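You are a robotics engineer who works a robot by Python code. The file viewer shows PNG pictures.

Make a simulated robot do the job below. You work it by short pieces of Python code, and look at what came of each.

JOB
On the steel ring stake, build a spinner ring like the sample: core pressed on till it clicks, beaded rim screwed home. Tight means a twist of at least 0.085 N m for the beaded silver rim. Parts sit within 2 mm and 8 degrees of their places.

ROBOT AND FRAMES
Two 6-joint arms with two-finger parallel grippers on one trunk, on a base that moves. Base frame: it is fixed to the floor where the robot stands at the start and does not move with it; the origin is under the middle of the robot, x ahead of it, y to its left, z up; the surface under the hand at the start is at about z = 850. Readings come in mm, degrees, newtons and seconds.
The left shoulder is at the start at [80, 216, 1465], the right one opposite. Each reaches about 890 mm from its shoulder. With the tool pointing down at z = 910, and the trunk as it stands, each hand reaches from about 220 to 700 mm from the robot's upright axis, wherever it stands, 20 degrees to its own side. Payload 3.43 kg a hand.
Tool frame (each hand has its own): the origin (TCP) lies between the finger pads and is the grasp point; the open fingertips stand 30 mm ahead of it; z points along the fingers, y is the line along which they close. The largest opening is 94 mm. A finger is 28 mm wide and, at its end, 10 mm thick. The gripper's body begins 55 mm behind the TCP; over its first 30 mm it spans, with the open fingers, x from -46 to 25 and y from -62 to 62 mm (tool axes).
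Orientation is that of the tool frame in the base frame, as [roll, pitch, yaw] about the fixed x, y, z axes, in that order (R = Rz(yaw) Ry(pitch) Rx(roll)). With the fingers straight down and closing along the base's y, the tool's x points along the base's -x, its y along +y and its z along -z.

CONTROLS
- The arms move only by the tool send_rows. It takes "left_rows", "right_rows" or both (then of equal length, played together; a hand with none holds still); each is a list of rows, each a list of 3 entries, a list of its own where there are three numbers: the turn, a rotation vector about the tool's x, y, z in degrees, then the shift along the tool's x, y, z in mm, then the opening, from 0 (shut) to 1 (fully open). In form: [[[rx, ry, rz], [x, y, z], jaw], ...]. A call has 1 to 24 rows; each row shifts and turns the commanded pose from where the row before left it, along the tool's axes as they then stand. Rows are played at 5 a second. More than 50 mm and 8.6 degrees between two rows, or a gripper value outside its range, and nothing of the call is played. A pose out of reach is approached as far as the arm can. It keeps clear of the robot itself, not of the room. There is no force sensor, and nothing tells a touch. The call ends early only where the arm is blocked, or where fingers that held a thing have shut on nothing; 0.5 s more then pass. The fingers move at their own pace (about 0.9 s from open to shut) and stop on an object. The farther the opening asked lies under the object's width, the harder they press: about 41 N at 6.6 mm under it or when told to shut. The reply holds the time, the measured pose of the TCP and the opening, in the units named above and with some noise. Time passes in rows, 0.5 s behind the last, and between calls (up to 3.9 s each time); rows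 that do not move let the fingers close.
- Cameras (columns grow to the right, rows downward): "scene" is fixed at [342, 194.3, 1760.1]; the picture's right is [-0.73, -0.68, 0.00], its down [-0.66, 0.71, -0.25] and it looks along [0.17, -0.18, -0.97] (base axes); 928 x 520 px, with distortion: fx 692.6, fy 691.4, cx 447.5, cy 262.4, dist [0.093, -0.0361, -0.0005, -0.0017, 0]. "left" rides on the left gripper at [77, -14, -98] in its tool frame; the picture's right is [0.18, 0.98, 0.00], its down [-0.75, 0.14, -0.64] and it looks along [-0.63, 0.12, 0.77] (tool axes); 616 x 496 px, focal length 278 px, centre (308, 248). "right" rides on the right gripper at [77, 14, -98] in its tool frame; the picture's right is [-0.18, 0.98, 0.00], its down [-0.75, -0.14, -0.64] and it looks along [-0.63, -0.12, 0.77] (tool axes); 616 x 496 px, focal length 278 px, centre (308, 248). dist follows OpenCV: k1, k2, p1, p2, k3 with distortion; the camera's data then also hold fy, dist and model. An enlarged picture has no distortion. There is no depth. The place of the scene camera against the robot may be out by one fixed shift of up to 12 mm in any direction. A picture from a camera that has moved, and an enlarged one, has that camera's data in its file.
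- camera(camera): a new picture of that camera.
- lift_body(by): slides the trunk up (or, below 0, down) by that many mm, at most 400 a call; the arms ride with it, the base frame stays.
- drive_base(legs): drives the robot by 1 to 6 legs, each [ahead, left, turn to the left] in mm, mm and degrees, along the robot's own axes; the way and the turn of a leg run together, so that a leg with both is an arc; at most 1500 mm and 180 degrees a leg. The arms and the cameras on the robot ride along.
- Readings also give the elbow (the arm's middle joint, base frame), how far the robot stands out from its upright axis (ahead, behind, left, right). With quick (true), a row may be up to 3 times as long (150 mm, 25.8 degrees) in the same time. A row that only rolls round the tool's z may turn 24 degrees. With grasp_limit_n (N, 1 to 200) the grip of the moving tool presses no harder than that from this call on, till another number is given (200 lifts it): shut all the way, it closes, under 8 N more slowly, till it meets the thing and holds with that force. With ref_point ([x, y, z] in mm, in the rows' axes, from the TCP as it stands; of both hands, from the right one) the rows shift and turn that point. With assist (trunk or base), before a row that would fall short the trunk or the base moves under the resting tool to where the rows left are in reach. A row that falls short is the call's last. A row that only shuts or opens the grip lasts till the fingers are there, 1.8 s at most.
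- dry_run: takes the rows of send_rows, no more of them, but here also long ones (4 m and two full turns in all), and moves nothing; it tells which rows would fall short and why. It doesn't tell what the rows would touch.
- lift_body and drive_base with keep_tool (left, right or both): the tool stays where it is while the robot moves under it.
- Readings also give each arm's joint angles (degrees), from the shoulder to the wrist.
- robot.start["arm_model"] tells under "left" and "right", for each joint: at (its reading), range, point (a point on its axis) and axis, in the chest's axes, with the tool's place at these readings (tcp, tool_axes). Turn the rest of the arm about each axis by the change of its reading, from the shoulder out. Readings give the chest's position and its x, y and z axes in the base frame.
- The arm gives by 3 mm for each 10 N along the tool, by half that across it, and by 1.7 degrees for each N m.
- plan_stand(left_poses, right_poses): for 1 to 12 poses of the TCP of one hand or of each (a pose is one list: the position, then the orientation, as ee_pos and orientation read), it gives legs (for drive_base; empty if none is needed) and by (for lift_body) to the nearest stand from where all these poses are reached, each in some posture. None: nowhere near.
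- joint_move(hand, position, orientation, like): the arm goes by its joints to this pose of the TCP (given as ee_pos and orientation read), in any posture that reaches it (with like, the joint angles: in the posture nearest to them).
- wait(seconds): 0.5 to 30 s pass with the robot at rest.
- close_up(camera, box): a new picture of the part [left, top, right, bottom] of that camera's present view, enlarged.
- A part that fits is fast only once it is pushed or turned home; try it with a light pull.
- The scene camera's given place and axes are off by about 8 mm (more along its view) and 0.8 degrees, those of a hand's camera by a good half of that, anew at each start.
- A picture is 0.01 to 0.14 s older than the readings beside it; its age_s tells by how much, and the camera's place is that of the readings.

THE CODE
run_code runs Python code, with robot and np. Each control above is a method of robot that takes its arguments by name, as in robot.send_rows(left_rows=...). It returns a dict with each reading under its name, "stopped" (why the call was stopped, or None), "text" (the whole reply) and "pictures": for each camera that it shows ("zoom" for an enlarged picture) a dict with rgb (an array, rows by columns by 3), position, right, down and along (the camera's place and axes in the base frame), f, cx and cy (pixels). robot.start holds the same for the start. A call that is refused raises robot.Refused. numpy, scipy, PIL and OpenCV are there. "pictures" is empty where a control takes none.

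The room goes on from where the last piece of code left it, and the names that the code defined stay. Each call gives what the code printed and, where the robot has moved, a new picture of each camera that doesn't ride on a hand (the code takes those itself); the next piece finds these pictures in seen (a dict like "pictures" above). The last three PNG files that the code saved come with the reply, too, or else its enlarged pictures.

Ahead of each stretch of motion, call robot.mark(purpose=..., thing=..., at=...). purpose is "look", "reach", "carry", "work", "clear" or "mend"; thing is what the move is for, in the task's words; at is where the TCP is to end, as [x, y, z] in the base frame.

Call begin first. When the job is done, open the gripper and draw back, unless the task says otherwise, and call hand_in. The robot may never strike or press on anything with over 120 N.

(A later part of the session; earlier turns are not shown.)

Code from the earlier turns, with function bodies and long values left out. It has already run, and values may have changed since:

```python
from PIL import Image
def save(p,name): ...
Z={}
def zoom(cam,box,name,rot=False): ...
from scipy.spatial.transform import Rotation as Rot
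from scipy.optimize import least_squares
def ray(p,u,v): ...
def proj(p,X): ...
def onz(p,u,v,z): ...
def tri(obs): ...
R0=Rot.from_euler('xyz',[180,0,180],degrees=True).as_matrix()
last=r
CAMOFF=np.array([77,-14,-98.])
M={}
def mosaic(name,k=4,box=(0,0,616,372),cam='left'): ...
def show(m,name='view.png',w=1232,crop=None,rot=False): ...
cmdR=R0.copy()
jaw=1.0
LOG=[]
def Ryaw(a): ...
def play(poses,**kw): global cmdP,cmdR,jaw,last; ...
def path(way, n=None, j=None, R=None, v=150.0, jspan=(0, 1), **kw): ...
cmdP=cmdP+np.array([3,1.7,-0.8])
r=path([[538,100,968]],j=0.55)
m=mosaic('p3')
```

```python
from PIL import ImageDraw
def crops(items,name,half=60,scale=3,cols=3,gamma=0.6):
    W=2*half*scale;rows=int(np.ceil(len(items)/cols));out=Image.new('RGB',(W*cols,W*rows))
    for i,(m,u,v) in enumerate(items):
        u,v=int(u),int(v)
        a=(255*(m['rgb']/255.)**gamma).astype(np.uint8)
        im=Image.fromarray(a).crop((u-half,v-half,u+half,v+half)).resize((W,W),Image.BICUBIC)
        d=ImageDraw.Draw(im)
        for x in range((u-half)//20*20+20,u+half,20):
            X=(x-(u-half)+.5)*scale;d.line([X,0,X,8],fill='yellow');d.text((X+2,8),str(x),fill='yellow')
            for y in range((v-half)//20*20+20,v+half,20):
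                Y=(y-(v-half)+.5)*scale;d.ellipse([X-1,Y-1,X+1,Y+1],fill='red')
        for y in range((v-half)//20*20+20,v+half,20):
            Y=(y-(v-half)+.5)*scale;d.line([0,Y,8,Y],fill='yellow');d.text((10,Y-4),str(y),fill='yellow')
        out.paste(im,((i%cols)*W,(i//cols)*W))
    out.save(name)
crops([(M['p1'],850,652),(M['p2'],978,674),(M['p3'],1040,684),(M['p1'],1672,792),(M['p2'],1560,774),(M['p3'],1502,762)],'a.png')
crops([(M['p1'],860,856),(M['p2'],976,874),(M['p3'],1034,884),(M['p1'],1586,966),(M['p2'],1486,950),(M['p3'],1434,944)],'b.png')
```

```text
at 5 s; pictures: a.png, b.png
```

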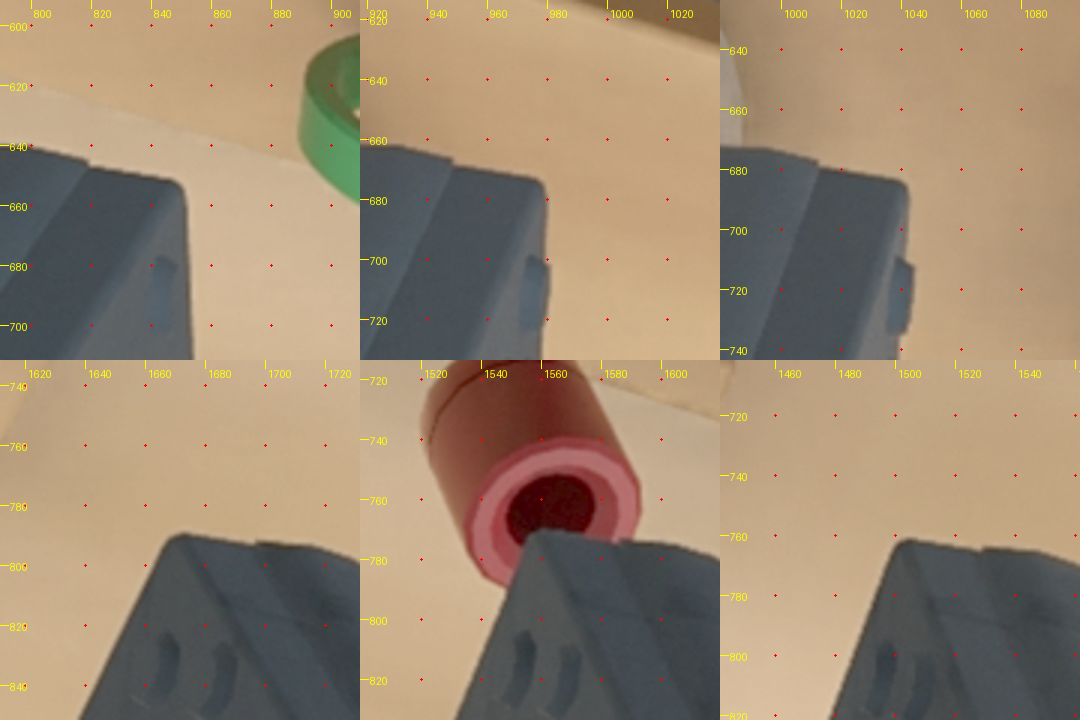

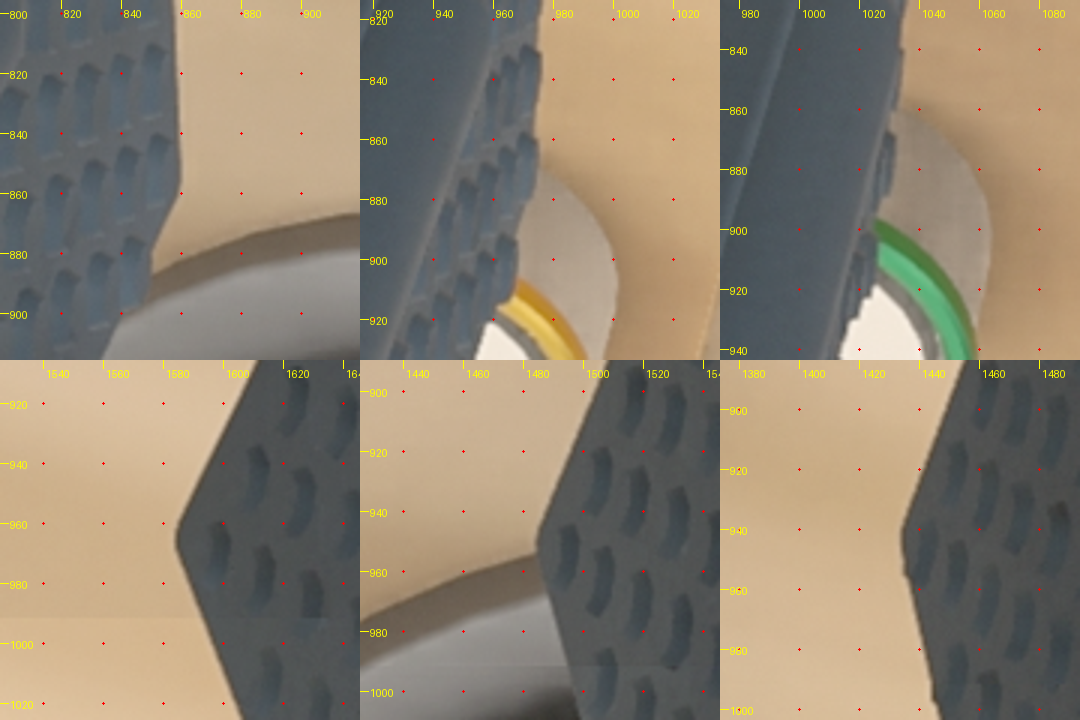

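```python
from scipy.ndimage import map_coordinates, gaussian_filter
# nominal camera axes in tool frame (columns right, down, along)
def Rcam(p): 
    A=np.array([p['right'],p['down'],p['along']]).T;u,s,vt=np.linalg.svd(A);return u@vt
al=np.array([-0.6315,0.118,0.7664]);al/=np.linalg.norm(al);rt=np.array([0.1837,0.983,0]);rt-=al*(rt@al);rt/=np.linalg.norm(rt)
RC0=np.array([rt,np.cross(al,rt),al]).T;print(RC0.round(4).tolist())
for n in M:
    m=M[n];Rt=Rcam(m)@RC0.T;m['Rt']=Rt;m['tcp']=m['position']-Rt@CAMOFF
    print(n,m['tcp'],Rot.from_matrix(Rt@R0.T).as_rotvec(degrees=True),m['read']['left_ee_pos'],m['read']['left_orientation'])
FO=[(-1,1,93.8,851.0,651.7),(-1,1,66.0,979.6,673.0),(-1,1,51.9,1043.0,683.7),(1,1,93.8,1668.5,788.5),(1,1,66.0,1556.5,769.3),(1,1,51.9,1500.3,760.5),(-1,-1,93.8,860,859),(1,-1,93.8,1583,966),(1,-1,66.0,1483.8,951.5),(1,-1,51.9,1433.3,944)]
FO=[(a,b,{93.8:94,66.0:65.8,51.9:51.7}[c],d,e) for a,b,c,d,e in FO]
def fres(RC,TC,g,w):
    r=[]
    for sy,sx,o,u,v in FO:
        X=RC.T@(np.array([sx*w,sy*(o/2+g),30])-TC)
        r+=[1231.5+1112*X[0]/X[2]-u,991.5+1112*X[1]/X[2]-v]
    return np.array(r)
s=least_squares(lambda x:np.r_[fres(Rot.from_rotvec(x[:3],degrees=True).as_matrix()@RC0,CAMOFF+x[3:6],x[6],x[7])/0.5,x[:3]/0.6],np.r_[np.zeros(7),14])
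print(s.x,s.fun*.5)
print(np.sqrt(np.diag(np.linalg.inv(s.jac.T@s.jac))))
show(M['p2'],'a.png',crop=(480,0,1000,400),w=1040)
show(M['p3'],'b.png',crop=(940,0,1460,440),w=1040)
show(M['p3'],'c.png',crop=(1060,650,1320,900),w=1040)
```

```text
[[0.1837, -0.7533, -0.6315], [0.983, 0.1408, 0.118], [0.0, -0.6424, 0.7664]]
p1 [516.22 320.94 999.63] [ 0.02 -0.02  0.08] [516.6, 320.5, 999.9] [180.0, 0.1, -180.0]
p2 [531.46 167.33 984.05] [-0.12 -0.13  0.25] [530.9, 166.7, 984.2] [-180.0, 0.1, -179.7]
p3 [539.15  98.33 967.54] [ 0.17 -0.07  0.32] [539.1, 99.3, 970.0] [179.9, 0.1, -179.7]
[ 0.32  0.57  0.49 -7.42 -0.79  8.85  1.13 13.78] [ 0.45 -0.05  0.08  0.12 -0.37 -0.05  0.11 -0.07  0.47  0.45 -0.12 -0.26 -0.22  0.17  0.17  0.02 -0.28 -0.2  -0.37 -0.17  0.26  0.47  0.41]
[0.12 0.23 0.06 0.5  0.34 0.39 0.09 0.05]
at 5 s; pictures: a.png, b.png, c.png
```

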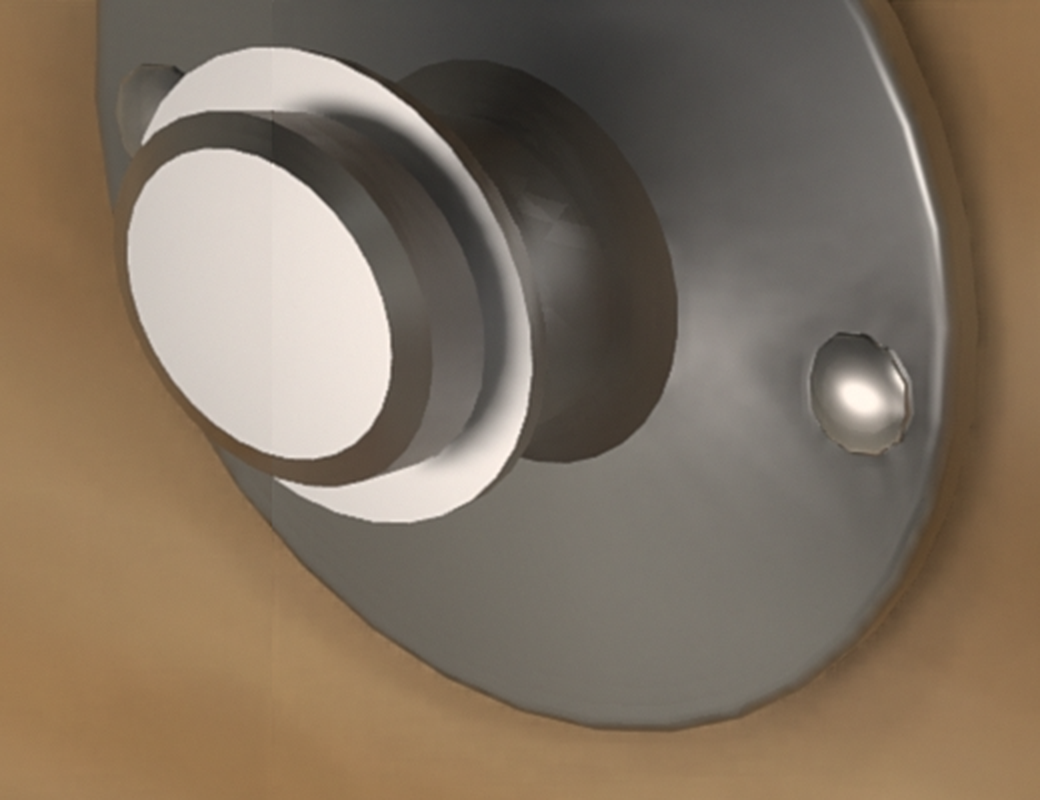

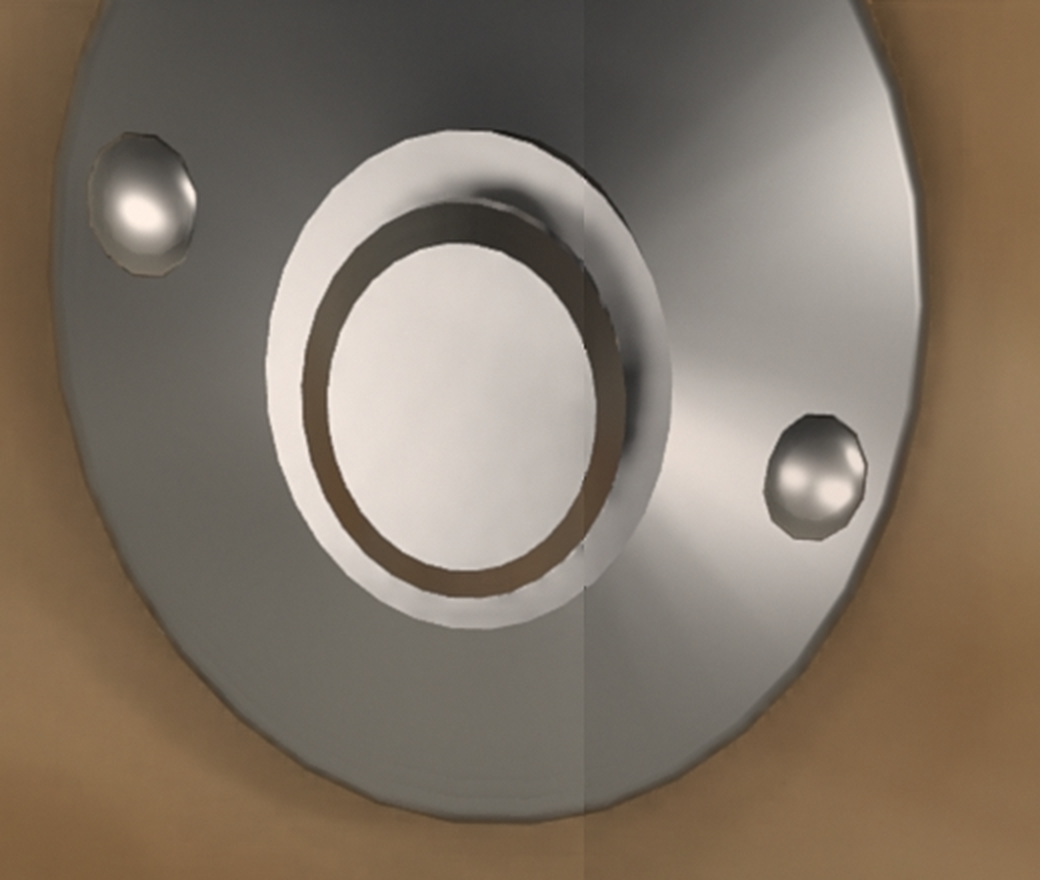

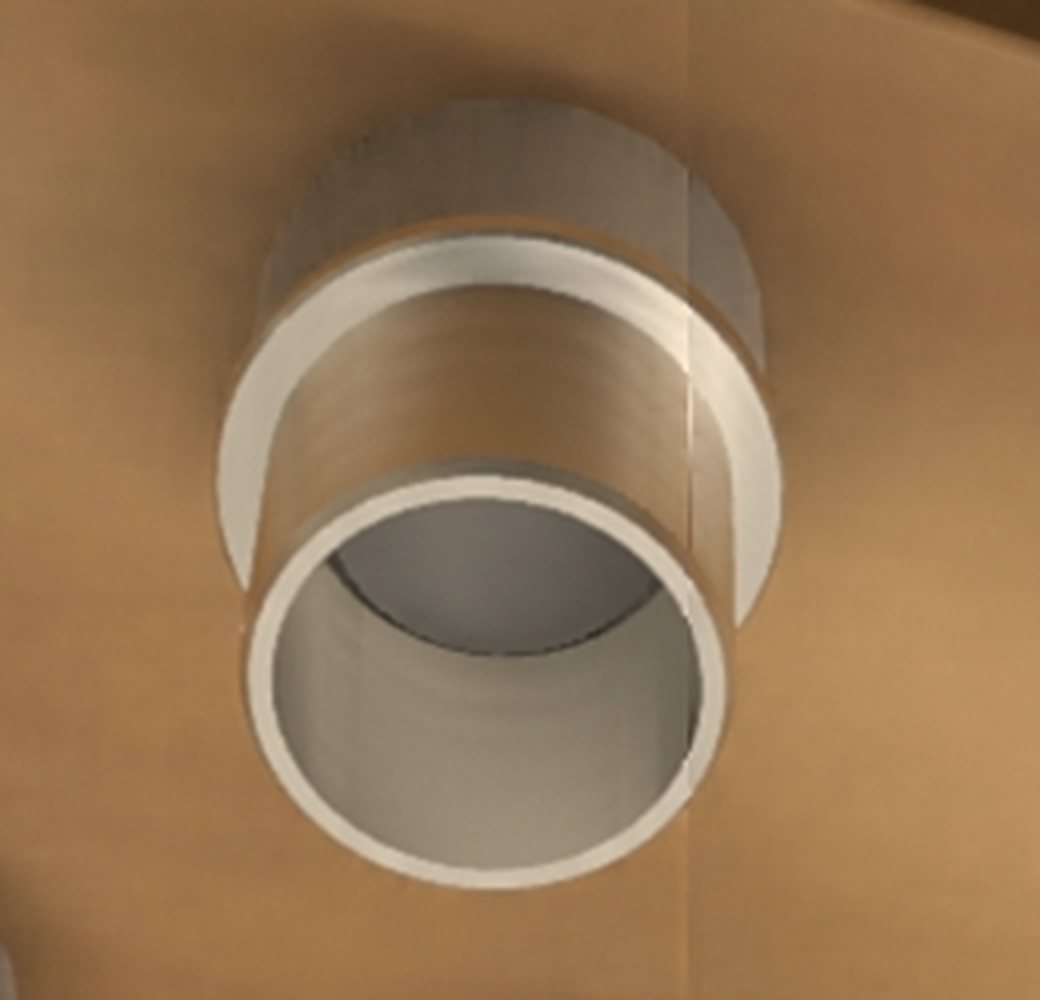

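```python
CAL=dict(rv=s.x[:3].copy(),t=CAMOFF+s.x[3:6],g=s.x[6],w=s.x[7])
def camof(m,tcp=None,Rt=None,cal=None):
    cal=cal or CAL
    tcp=m.get('tcpf',m['tcp']) if tcp is None else tcp;Rt=m.get('Rtf',m['Rt']) if Rt is None else Rt
    Rc=Rt@Rot.from_rotvec(cal['rv'],degrees=True).as_matrix()@RC0
    return dict(position=tcp+Rt@cal['t'],right=Rc[:,0],down=Rc[:,1],along=Rc[:,2],f=m['f'],cx=m['cx'],cy=m['cy'])
def chan(m,ch):
    key='ch_'+str(ch)
    if key not in m:
        a=m['rgb'].astype(np.float32)
        g={'B':lambda:a[...,2],'L':lambda:a.mean(2),'RB':lambda:a[...,0]-a[...,2],'R':lambda:a[...,0],'RG':lambda:a[...,0]-a[...,1]}[ch]()
        m[key]=gaussian_filter(g,0.8)
    return m[key]
def star(m,u,v,rmin,rmax,pol=-1,ch='B',n=120,thr=8,first=True):
    g=chan(m,ch);P=[]
    for a in np.linspace(0,2*np.pi,n,endpoint=False):
        t=np.arange(rmin,rmax,0.25);x=u+t*np.cos(a);y=v+t*np.sin(a)
        d=pol*np.gradient(map_coordinates(g,[y,x],order=1,mode='nearest'),0.25);d=gaussian_filter(d,2)
        pk=[i for i in range(1,len(d)-1) if d[i]>thr and d[i]>=d[i-1] and d[i]>d[i+1]]
        if not pk: continue
        i=pk[0] if first else max(pk,key=lambda i:d[i])
        if 3<x[i]<g.shape[1]-3 and 3<y[i]<g.shape[0]-3 and abs((x[i]+.5+308)%616-308)>3 and abs((y[i]+.5+248)%496-248)>3: P.append((x[i],y[i]))
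    return np.array(P)
def back(c,P,z):
    d=c['along'][None]+np.outer((P[:,0]-c['cx'])/c['f'],c['right'])+np.outer((P[:,1]-c['cy'])/c['f'],c['down'])
    return c['position']+d*((z-c['position'][2])/d[:,2])[:,None]
def circfit(Q):
    A=np.c_[2*Q[:,:2],np.ones(len(Q))];x=np.linalg.lstsq(A,(Q[:,:2]**2).sum(1),rcond=None)[0]
    return x[:2],np.sqrt(max(x[2]+x[0]**2+x[1]**2,0))
def ransac(Q,tol=0.15,rr=None):
    rng=np.random.default_rng(0);best=None
    for _ in range(400):
        c,r=circfit(Q[rng.choice(len(Q),3,replace=False)])
        if rr and not rr[0]<r<rr[1]: continue
        ok=abs(np.linalg.norm(Q[:,:2]-c,axis=1)-r)<tol
        if best is None or ok.sum()>best.sum(): best=ok
    for _ in range(3):
        c,r=circfit(Q[best]);e=np.linalg.norm(Q[:,:2]-c,axis=1)-r;best=abs(e)<tol
    return c,r,best,e[best].std()
OBS={}
def addstar(vn,obj,cn,u,v,z,rmin=5,rmax=110,**kw):
    m=M[vn];P=star(m,u,v,rmin,rmax,**kw);c,r,ok,sd=ransac(back(camof(m),P,z));OBS[(vn,obj,cn)]=P[ok]
    print(vn,obj,cn,c,round(r,2),ok.sum(),len(P),round(sd,3))
addstar('p1','yellowP','boss',264,852,875);addstar('p1','blueP','boss',188,984,875)
addstar('p2','rimP','bossR',550,632,875);addstar('p2','blackP','boss',430,818,875);addstar('p2','greenP','boss',670,876,875);addstar('p2','orangeP','boss',565,1018,875)
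addstar('p2','stake','stop',610,152,905)
addstar('p3','stake','stop',1170,204,905);addstar('p3','rimP','bossR',890,682,875);addstar('p3','blackP','boss',732,876,875);addstar('p3','yellowP','boss',1222,1004,875);addstar('p3','blueP','boss',1064,1126,875)
addstar('p3','core','cin',1182,821,892,rmin=35,rmax=62,pol=1,first=False)
addstar('p3','core','cout',1182,821,892,rmin=40,rmax=70,pol=-1,first=False)
addstar('p2','core','cin',812,742,892,rmin=35,rmax=62,pol=1,first=False)
addstar('p2','core','cout',812,742,892,rmin=40,rmax=70,pol=-1,first=False)
addstar('p3','stake','ssh',1174,190,897,rmin=95,rmax=135,pol=-1,first=False,thr=4)
addstar('p2','stake','ssh',648,142,897,rmin=80,rmax=135,pol=-1,first=False,thr=4)
```

```text
p1 yellowP boss [620.39 112.61] 9.67 120 120 0.047
p1 blueP boss [665.61  80.57] 9.63 115 115 0.051
p2 rimP bossR [562.36  42.45] 9.68 120 120 0.038
p2 blackP boss [608.03  10.06] 9.72 120 120 0.044
p2 greenP boss [614.91  61.51] 9.69 89 120 0.035
p2 orangeP boss [660.31  29.21] 9.7 74 93 0.052
p2 stake stop [482.68  78.62] 7.54 116 116 0.018
p3 stake stop [481.82  78.08] 7.47 110 110 0.014
p3 rimP bossR [561.01  41.13] 9.58 100 120 0.035
p3 blackP boss [606.28   9.07] 9.61 120 120 0.036
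p3 yellowP boss [619.92 110.66] 9.57 108 108 0.036
p3 blueP boss [664.85  78.61] 9.54 120 120 0.045
p3 core cin [567.56  92.05] 9.13 107 107 0.027
p3 core cout [567.55  92.06] 10.12 113 113 0.024
p2 core cin [569.    94.13] 9.2 32 39 0.026
p2 core cout [569.02  94.14] 10.2 38 54 0.028
p3 stake ssh [481.48  78.12] 11.86 96 96 0.022
p2 stake ssh [482.21  79.87] 11.98 76 118 0.03
at 5 s; pictures: none, as the robot has not moved
```

```python
OBJ={};CIR=dict(boss=[875,9.6],bossR=[875,9.6],stop=[905,7.5],cin=[892,9.1],cout=[892,10.1],ssh=[897,11.9])
ZT={'cout':'cin'}
def BA(verbose=True,ps=0.8,rs=0.12):
    views=sorted({k[0] for k in OBS});objs=sorted({k[1] for k in OBS});cs=sorted({k[2] for k in OBS})
    for k,P in OBS.items():
        if k[1] not in OBJ: OBJ[k[1]]=circfit(back(camof(M[k[0]]),P,CIR[k[2]][0]))[0]
    x0=np.r_[CAL['rv'],CAL['t'],CAL['g'],CAL['w'],np.concatenate([M[v].get('dx',np.zeros(6)) for v in views]),np.concatenate([OBJ[o] for o in objs]),np.concatenate([CIR[c] for c in cs])]
    def un(x):
        cal=dict(rv=x[:3],t=x[3:6],g=x[6],w=x[7]);i=8
        V={v:x[i+6*j:i+6*j+6] for j,v in enumerate(views)};i+=6*len(views)
        O={o:x[i+2*j:i+2*j+2] for j,o in enumerate(objs)};i+=2*len(objs)
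        C={c:x[i+2*j:i+2*j+2] for j,c in enumerate(cs)}
        return cal,V,O,C
    for v in views:
        m=M[v];m['tcp0']=(m['tcp']+m['read']['left_ee_pos'])/2
        m['Rt0']=Rot.concatenate([Rot.from_matrix(m['Rt']),Rot.from_euler('xyz',m['read']['left_orientation'],degrees=True)]).mean().as_matrix()
    pose=lambda v,d:(M[v]['tcp0']+d[:3],Rot.from_rotvec(d[3:],degrees=True).as_matrix()@M[v]['Rt0'])
    def res(x,det=False):
        cal,V,O,C=un(x)
        r=[fres(Rot.from_rotvec(cal['rv'],degrees=True).as_matrix()@RC0,cal['t'],cal['g'],cal['w'])/0.6,cal['rv']/0.6]
        cams={v:camof(M[v],*pose(v,V[v]),cal) for v in views}
        for v in views: r+=[V[v][:3]/ps,V[v][3:]/rs]
        D={}
        for k,P in OBS.items():
            Q=back(cams[k[0]],P,C[k[2]][0]);e=np.linalg.norm(Q[:,:2]-O[k[1]],axis=1)-C[k[2]][1];r.append(e/0.12);D[k]=np.sqrt((e**2).mean())
        for a,b in ZT.items():
            if a in C and b in C: r.append([(C[a][0]-C[b][0])/0.01])
        return D if det else np.concatenate(r)
    s=least_squares(res,x0,x_scale='jac')
    cal,V,O,C=un(s.x);sd=un(np.sqrt(np.diag(np.linalg.pinv(s.jac.T@s.jac))))
    CAL.update(cal);OBJ.update(O);CIR.update(C)
    for v in views: M[v]['dx']=V[v];M[v]['tcpf'],M[v]['Rtf']=pose(v,V[v])
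    if verbose:
        print('cal',cal,'\n sd',sd[0])
        for v in views: print(v,'tcp',M[v]['tcpf'],'-cmd',M[v]['tcpf']-M[v]['cmdP'],'rot',Rot.from_matrix(M[v]['Rtf']@M[v]['cmdR'].T).as_rotvec(degrees=True),'d',V[v])
        for o in objs: print(o,O[o],sd[2][o])
        for c in cs: print(c,C[c],sd[3][c])
        print({k:round(float(v),3) for k,v in res(s.x,True).items() if v>0.06})
BA()
```

```text
cal {'rv': array([0.14, 0.22, 0.41]), 't': array([ 70.28, -15.28, -88.67]), 'g': np.float64(1.1345797148706684), 'w': np.float64(13.828292633843569)} 
 sd {'rv': array([0.07, 0.08, 0.05]), 't': array([0.25, 0.21, 0.33]), 'g': np.float64(0.10104872603245327), 'w': np.float64(0.045961258195544176)}
p1 tcp [516.58 320.53 999.79] -cmd [ 0.18 -0.07  0.09] rot [-0.   -0.1   0.05] d [ 0.18 -0.18  0.03 -0.01 -0.04  0.01]
p2 tcp [530.84 166.36 984.18] -cmd [ 2.84  1.36 -0.82] rot [ 0.05 -0.12  0.29] d [-0.34 -0.66  0.05  0.11 -0.01  0.01]
p3 tcp [539.29  99.66 968.69] -cmd [ 1.29 -0.34  0.69] rot [ 0.2  -0.12  0.29] d [ 0.16  0.85 -0.08  0.06 -0.04 -0.02]
blackP [607.66  10.28] [0.95 0.98]
blueP [667.2   80.22] [1.19 0.71]
core [569.    93.66] [0.78 0.64]
greenP [614.65  61.42] [0.96 0.77]
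orangeP [660.15  29.22] [1.17 0.91]
rimP [561.97  42.57] [0.76 0.84]
stake [482.    79.54] [0.54 0.69]
yellowP [621.69 112.49] [0.98 0.59]
boss [875.33   9.69] [1.14 0.05]
bossR [875.47   9.64] [1.16 0.05]
cin [891.73   9.24] [1.09 0.05]
cout [891.73  10.24] [1.09 0.06]
ssh [897.11  11.91] [1.12 0.07]
stop [908.1    7.36] [1.07 0.04]
{}
at 5 s; pictures: none, as the robot has not moved
```

```python
cmdP=M['p3']['tcpf'].copy();R0=Rot.from_euler('z',0.28,degrees=True).as_matrix()@Rot.from_euler('xyz',[180,0,180],degrees=True).as_matrix();cmdR=R0.copy()
def snap(name,**kw):
    m=mosaic(name,**kw);Rt=Rcam(m)@RC0.T;m['Rt']=Rt;m['tcp']=m['position']-Rt@CAMOFF
    m['tcpf']=(m['tcp']+m['read']['left_ee_pos'])/2
    return m
robot.mark(purpose='reach',thing='core',at=[569,93.7,906])
r=path([[569,93.7,960],[569,93.7,928]],j=0.42,v=100)
m=snap('p4');show(m)
```

```text
t 6.7 stop None cmd [569.   93.7 928. ] err [-1.6 -0.9  1.6] rot err [ 0.1   0.1  -0.08] open 39.2 q [-16.8, 11.6, 0.0, 88.3, -0.1, -100.0, 17.0] chest [78.1, -0.3, 1464.4]
at 7 s; pictures: scene, view.png
```

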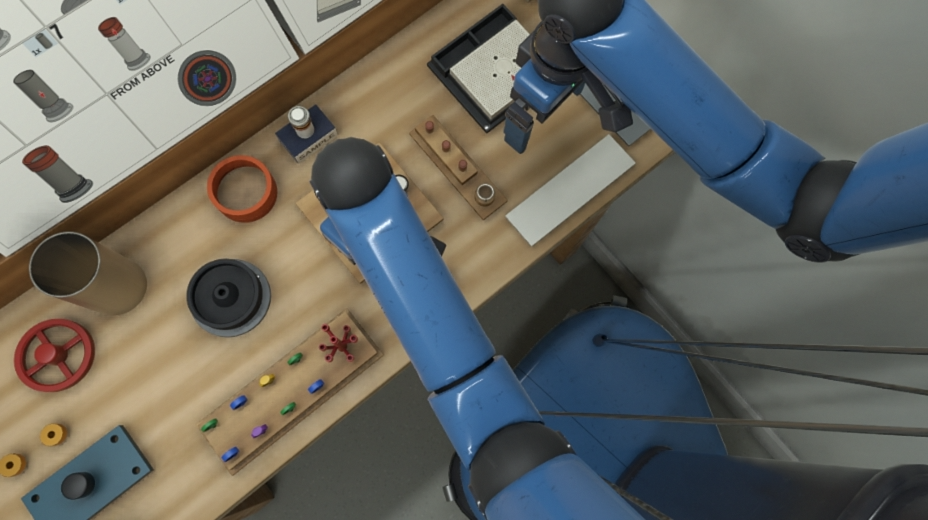

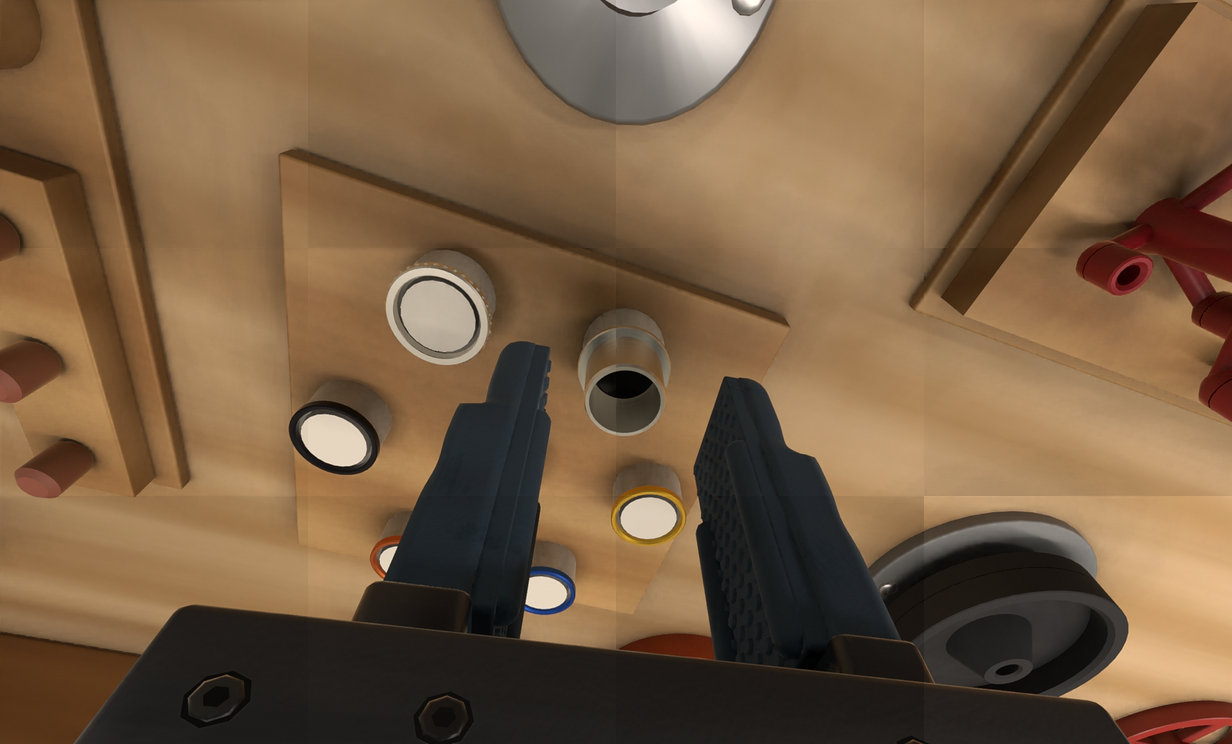

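```python
def edge(m,c,C,r,pol,ch='B',win=0.7,n=120,thr=3,arc=None,R=np.eye(3)):
    # sub-pixel edge points near the circle (centre C, radius r), searched radially
    g=chan(m,ch);P=[]
    A=np.linspace(0,2*np.pi,n,endpoint=False) if arc is None else np.radians(np.linspace(arc[0],arc[1],n))
    t=np.arange(r-win,r+win,0.02)
    for a in A:
        uv=proj(c,np.asarray(C)+np.outer(t,R@[np.cos(a),np.sin(a),0]));ds=np.linalg.norm(uv[1]-uv[0])
        if uv.min()<3 or uv[:,0].max()>g.shape[1]-4 or uv[:,1].max()>g.shape[0]-4: continue
        d=np.gradient(map_coordinates(g,[uv[:,1],uv[:,0]],order=1))/ds;d=gaussian_filter(d,0.6/ds,mode='nearest');d=abs(d) if pol==0 else pol*d
        i=int(np.argmax(d))
        if d[i]<thr or i<2 or i>len(d)-3: continue
        x,y=uv[i]
        if abs((x+.5+308)%616-308)>3 and abs((y+.5+248)%496-248)>3: P.append((x,y))
    return np.array(P).reshape(-1,2)
POL=dict(boss=-1,bossR=-1,stop=-1,ssh=-1,cin=1,cout=-1)
def addauto(vn,items,win=1.5,minn=30,thr=None):
    m=M[vn];c=camof(m)
    for obj,cn in items:
        z,r=CIR[cn];P=edge(m,c,[*OBJ[obj],z],r,POL[cn],win=win,thr=thr or (15 if 'boss' in cn else 3))
        if len(P)<minn: print('skip',obj,cn,len(P));continue
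        try: cc,rr,ok,sd=ransac(back(c,P,z),rr=(r-.4,r+.4))
        except Exception as e: print('fail',obj,cn);continue
        if ok.sum()<minn: print('skip',obj,cn,ok.sum());continue
        P=edge(m,c,[*cc,z],rr,POL[cn],win=0.4,thr=thr or (15 if 'boss' in cn else 3));cc,rr,ok,sd=ransac(back(c,P,z))
        OBS[(vn,obj,cn)]=P[ok];print(vn,obj,cn,cc-OBJ[obj],round(rr-r,2),ok.sum(),round(sd,3))
BOSS=[(o+'P','boss') for o in('black','blue','green','orange','yellow')]+[('rimP','bossR')]
addauto('p4',BOSS+[('core','cin'),('core','cout')])
BA()
def tile(m,X,name=None,k=6):
    # one enlarged picture centred on the 3D point X, sharing the pose of m
    c=camof(m);uv=proj(c,X);u=(uv[0]-m['cx'])/m['k']+308;v=(uv[1]-m['cy'])/m['k']+248
    w,h=616/k,496/k;u=np.clip(u,w/2,616-w/2);v=np.clip(v,h/2,496-h/2)
    p=robot.close_up(camera='left',box=[float(u-w/2),float(v-h/2),float(u+w/2),float(v+h/2)])['pictures']['zoom']
    t={q:m[q] for q in('tcp','Rt','tcpf','Rtf') if q in m};t.update(rgb=np.array(p['rgb']),f=p['f'],cx=p['cx']-.5,cy=p['cy']-.5,k=p['f']/278)
    if name: show(t,name)
    return t
m=M['p4']
T={}
T['core4']=tile(m,[*OBJ['core'],879],'a.png');T['rim4']=tile(m,[*OBJ['rimP'],872],'b.png');T['yel4']=tile(m,[*OBJ['yellowP'],872],'c.png');T['blk4']=tile(m,[*OBJ['blackP'],872])
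```

```text
p4 blackP boss [ 0.54 -1.11] 0.0 114 0.03
p4 blueP boss [ 0.63 -0.99] 0.0 84 0.029
skip greenP boss 0
p4 orangeP boss [ 0.68 -1.03] 0.12 36 0.033
p4 yellowP boss [ 0.59 -0.82] -0.0 117 0.027
p4 rimP bossR [ 0.46 -0.94] 0.03 120 0.033
p4 core cin [ 0.56 -0.79] 0.01 116 0.02
p4 core cout [ 0.54 -0.79] 0.01 111 0.019
cal {'rv': array([0.12, 0.22, 0.4 ]), 't': array([ 70.29, -15.33, -88.66]), 'g': np.float64(1.1360414965540457), 'w': np.float64(13.828921912197456)} 
 sd {'rv': array([0.06, 0.07, 0.05]), 't': array([0.23, 0.18, 0.32]), 'g': np.float64(0.10098993827914773), 'w': np.float64(0.04572298591933296)}
p1 tcp [516.71 320.46 999.77] -cmd [ 0.31 -0.14  0.07] rot [-0.02 -0.12  0.02] d [ 0.31 -0.26  0.   -0.03 -0.06 -0.02]
p2 tcp [530.93 166.18 984.33] -cmd [ 2.93  1.18 -0.67] rot [ 0.03 -0.11  0.26] d [-0.25 -0.83  0.21  0.09  0.   -0.01]
p3 tcp [539.37  99.4  968.84] -cmd [ 1.37 -0.6   0.84] rot [ 0.18 -0.1   0.28] d [ 0.24  0.59  0.06  0.04 -0.01 -0.03]
p4 tcp [567.4   93.47 929.39] -cmd [-1.6  -0.23  1.39] rot [0.19 0.11 0.  ] d [-0.29  0.5  -0.27  0.07 -0.02  0.07]
blackP [607.86   9.89] [0.77 0.74]
blueP [667.45  79.92] [0.97 0.53]
core [569.17  93.38] [0.63 0.48]
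greenP [614.88  61.08] [0.78 0.57]
orangeP [660.41  28.83] [0.96 0.69]
rimP [562.13  42.23] [0.62 0.62]
stake [482.08  79.26] [0.46 0.52]
yellowP [621.9  112.25] [0.8  0.45]
boss [875.24   9.69] [0.93 0.04]
bossR [875.37   9.65] [0.94 0.04]
cin [891.67   9.24] [0.88 0.04]
cout [891.67  10.24] [0.88 0.05]
ssh [897.    11.93] [0.89 0.06]
stop [908.01   7.37] [0.85 0.04]
{}
at 7 s; pictures: a.png, b.png, c.png
```

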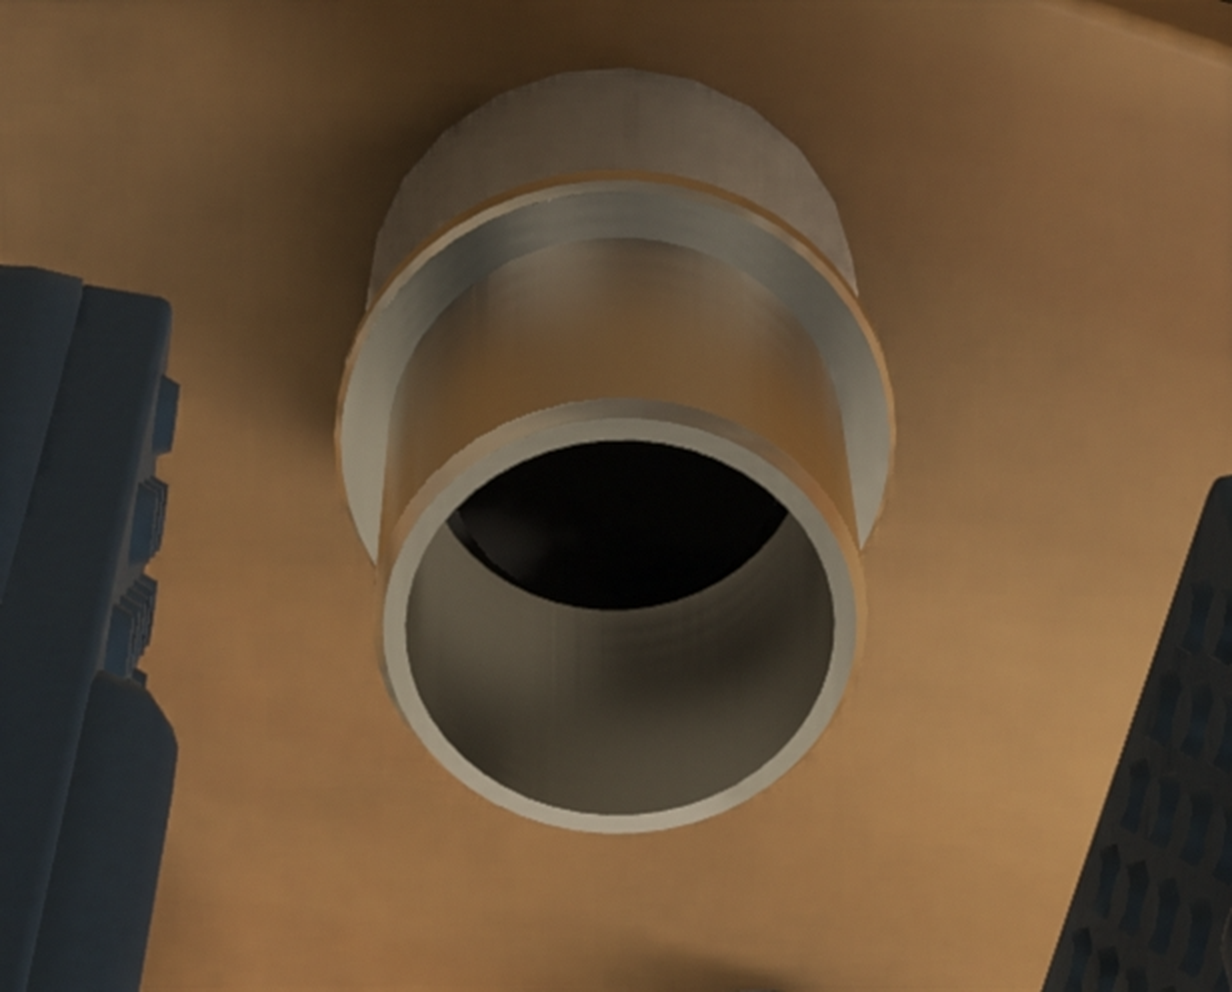

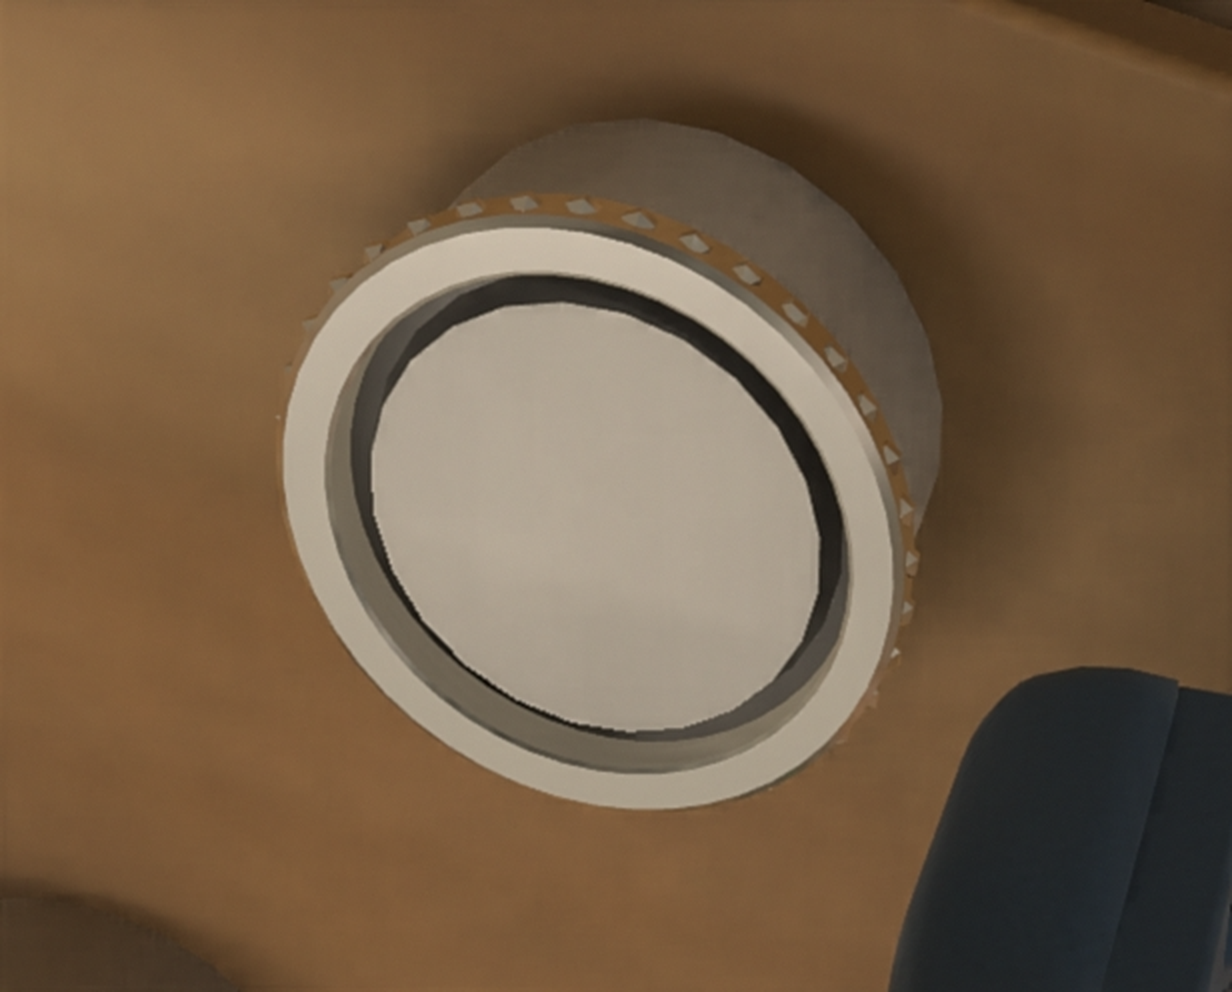

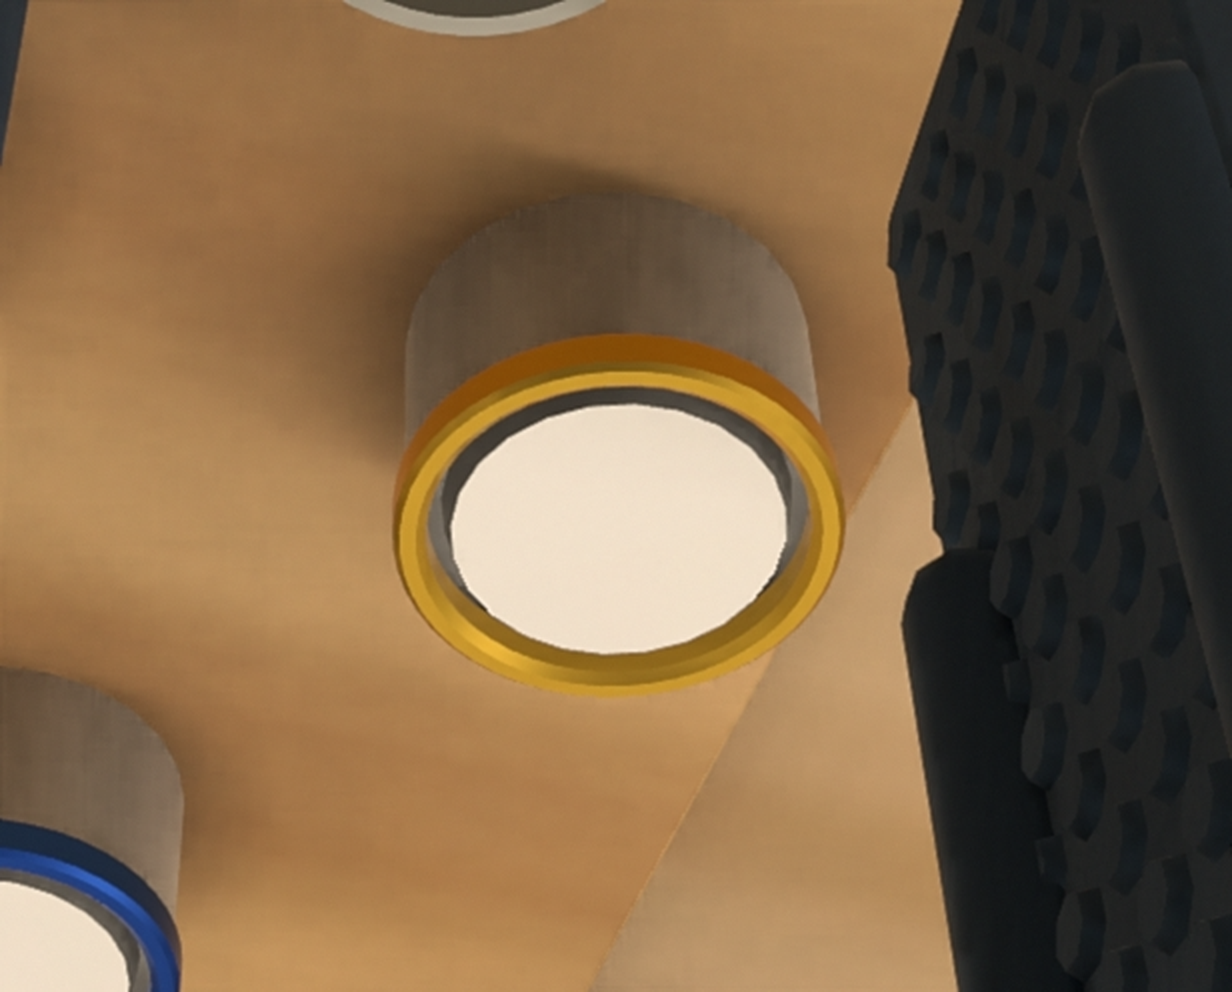

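```python
def zr(t,xy,pts,z0=876,r=None,sc=2):
    P=(np.array(pts,float)+.5)/sc-.5;c=camof(t)
    f=lambda x:np.linalg.norm(back(c,P,x[0])[:,:2]-xy,axis=1)-(x[1] if r is None else r)
    s=least_squares(f,[z0,12.]);return s.x,s.fun
t=T['core4'];xy=OBJ['core']
print('flange top',zr(t,xy,[(615,192),(343,435),(886,445),(376,560),(861,545)]))
print('flange bottom',zr(t,xy,[(615,170)],r=13.2))
print('tube base',zr(t,xy,[(615,237)],r=10.75))
print('chamfer',zr(t,xy,[(615,398),(868,600),(374,640)],z0=890))
print('ped base',zr(t,xy,[(620,68),(380,232),(840,222)],z0=860))
print('inner bottom',zr(t,xy,[(620,610)],r=9.24))
t=T['yel4'];xy=OBJ['yellowP']
print('y top outer',zr(t,xy,[(620,371),(399,535),(839,520),(620,696)]))
print('y top inner',zr(t,xy,[(620,386),(416,535),(823,525),(620,685)]))
print('y outer',zr(t,xy,[(620,361),(393,535),(846,520)]))
print('y bottom',zr(t,xy,[(620,334)],r=13.0))
print('y ped',zr(t,xy,[(610,192),(407,335),(808,325)],z0=860))
t=T['rim4'];xy=OBJ['rimP']
print('rim top outer',zr(t,xy,[(545,227),(284,465),(893,570),(650,809)]))
print('rim top inner',zr(t,xy,[(545,273),(325,470),(849,565),(640,773)]))
print('rim inner bottom',zr(t,xy,[(351,470),(650,740),(450,662)]))
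print('rim bottom',zr(t,xy,[(545,194),(760,263)],r=13.3))
t=M['p2'];xy=OBJ['stake']
o=np.array([960,0])
print('stake chamfer bottom',zr(t,xy,o+np.array([(432,360),(330,486),(230,111),(370,190)]),z0=905))
print('stake pin base',zr(t,xy,o+np.array([(484,350),(450,450),(440,205)]),z0=897))
t=M['p3'];o=np.array([1880,0])
print('stake chamfer bottom',zr(t,xy,o+np.array([(302,390),(465,201),(626,400),(468,598)]),z0=905))
```

```text
flange top (array([874.82,  12.8 ]), array([ 0.01, -0.02, -0.  , -0.05,  0.07]))
flange bottom (array([873.31,  12.  ]), array([-0.]))
tube base (array([874.94,  12.  ]), array([0.]))
chamfer (array([890.89,  10.75]), array([-0.01,  0.07, -0.06]))
ped base (array([858.71,  12.25]), array([ 0.  , -0.05,  0.04]))
inner bottom (array([873.35,  12.  ]), array([-0.]))
y top outer (array([875.9 ,  12.61]), array([-0.03,  0.01,  0.05, -0.03]))
y top inner (array([875.98,  11.63]), array([-0.06,  0.01,  0.1 , -0.06]))
y outer (array([875.58,  13.02]), array([ 0.01, -0.06,  0.06]))
y bottom (array([873.16,  12.  ]), array([-0.]))
y ped (array([859. ,  12.4]), array([ 0.02, -0.12,  0.1 ]))
rim top outer (array([876.33,  13.02]), array([ 0.01, -0.03,  0.  ,  0.02]))
rim top inner (array([876.5 ,  11.19]), array([ 0.03,  0.04, -0.05, -0.02]))
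rim inner bottom (array([873.98,  10.85]), array([ 0.05, -0.11,  0.07]))
rim bottom (array([872.71,  12.  ]), array([-0.08,  0.06]))
stake chamfer bottom (array([905.62,   9.01]), array([-0.12,  0.01, -0.02,  0.13]))
stake pin base (array([897.88,   9.41]), array([-0.11, -0.  ,  0.11]))
stake chamfer bottom (array([905.44,   9.06]), array([-0.06, -0.01,  0.03,  0.04]))
at 7 s; pictures: none, as the robot has not moved
```

```python
cmdP=M['p4']['tcpf'].copy()
robot.mark(purpose='reach',thing='core',at=[*OBJ['core'],906.8])
r=path([[*OBJ['core'],906.8]],j=0.36,n=4)
r=play([(cmdP,cmdR,0.0)],grasp_limit_n=35)
m=snap('p5');addauto('p5',BOSS);BA();show(m)
t=tile(m,[*OBJ['core'],882],'a.png')
```

```text
t 7.9 stop None cmd [569.17  93.38 906.8 ] err [-1.17  0.82  0.4 ] rot err [-0.2  -0.1   0.02] open 35.1 q [-16.5, 11.4, 0.0, 84.3, 0.2, -95.6, 16.7] chest [78.2, -0.3, 1464.4]
t 9.4 stop None cmd [569.17  93.38 906.8 ] err [-0.77  0.72 -0.9 ] rot err [-0.2  -0.1   0.02] open 20.4 q [-16.6, 11.5, 0.0, 84.3, 0.1, -95.6, 16.8] chest [78.2, -0.3, 1464.4]
p5 blackP boss [-0.4  -0.32] -0.03 114 0.027
skip blueP boss 0
p5 greenP boss [-0.33 -0.35] -0.01 50 0.032
p5 orangeP boss [-0.49 -0.46] -0.04 99 0.027
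p5 yellowP boss [-0.27 -0.45] -0.03 67 0.029
p5 rimP bossR [-0.28 -0.28] -0.02 120 0.029
cal {'rv': array([0.12, 0.22, 0.4 ]), 't': array([ 70.27, -15.33, -88.67]), 'g': np.float64(1.136224571151068), 'w': np.float64(13.828127745603126)} 
 sd {'rv': array([0.06, 0.06, 0.04]), 't': array([0.22, 0.17, 0.32]), 'g': np.float64(0.10095384527623877), 'w': np.float64(0.04558626786130605)}
p1 tcp [516.75 320.39 999.66] -cmd [ 0.35 -0.21 -0.04] rot [-0.02 -0.13  0.01] d [ 0.34 -0.33 -0.1  -0.03 -0.07 -0.03]
p2 tcp [530.9  166.18 984.33] -cmd [ 2.9   1.18 -0.67] rot [ 0.01 -0.12  0.24] d [-0.28 -0.83  0.21  0.07 -0.   -0.03]
p3 tcp [539.34  99.34 968.86] -cmd [ 1.34 -0.66  0.86] rot [ 0.17 -0.08  0.27] d [ 0.21  0.52  0.09  0.03  0.   -0.04]
p4 tcp [567.37  93.39 929.39] -cmd [-1.63 -0.31  1.39] rot [ 0.18  0.13 -0.01] d [-0.33  0.42 -0.27  0.06 -0.    0.06]
p5 tcp [568.25  93.67 906.47] -cmd [-0.92  0.29 -0.33] rot [-0.14 -0.07  0.02] d [ 0.06  0.22  0.08  0.03 -0.01  0.05]
blackP [607.86   9.76] [0.68 0.62]
blueP [667.44  79.82] [0.86 0.45]
core [569.18  93.3 ] [0.56 0.4 ]
greenP [614.87  60.98] [0.69 0.47]
orangeP [660.43  28.68] [0.85 0.57]
rimP [562.15  42.1 ] [0.55 0.52]
stake [482.04  79.18] [0.41 0.44]
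yellowP [621.89 112.17] [0.71 0.39]
boss [875.17   9.69] [0.81 0.04]
bossR [875.22   9.65] [0.82 0.04]
cin [891.56   9.25] [0.77 0.04]
cout [891.56  10.25] [0.77 0.04]
ssh [896.84  11.94] [0.77 0.05]
stop [907.86   7.38] [0.73 0.03]
{}
at 9 s; pictures: scene, view.png, a.png
```

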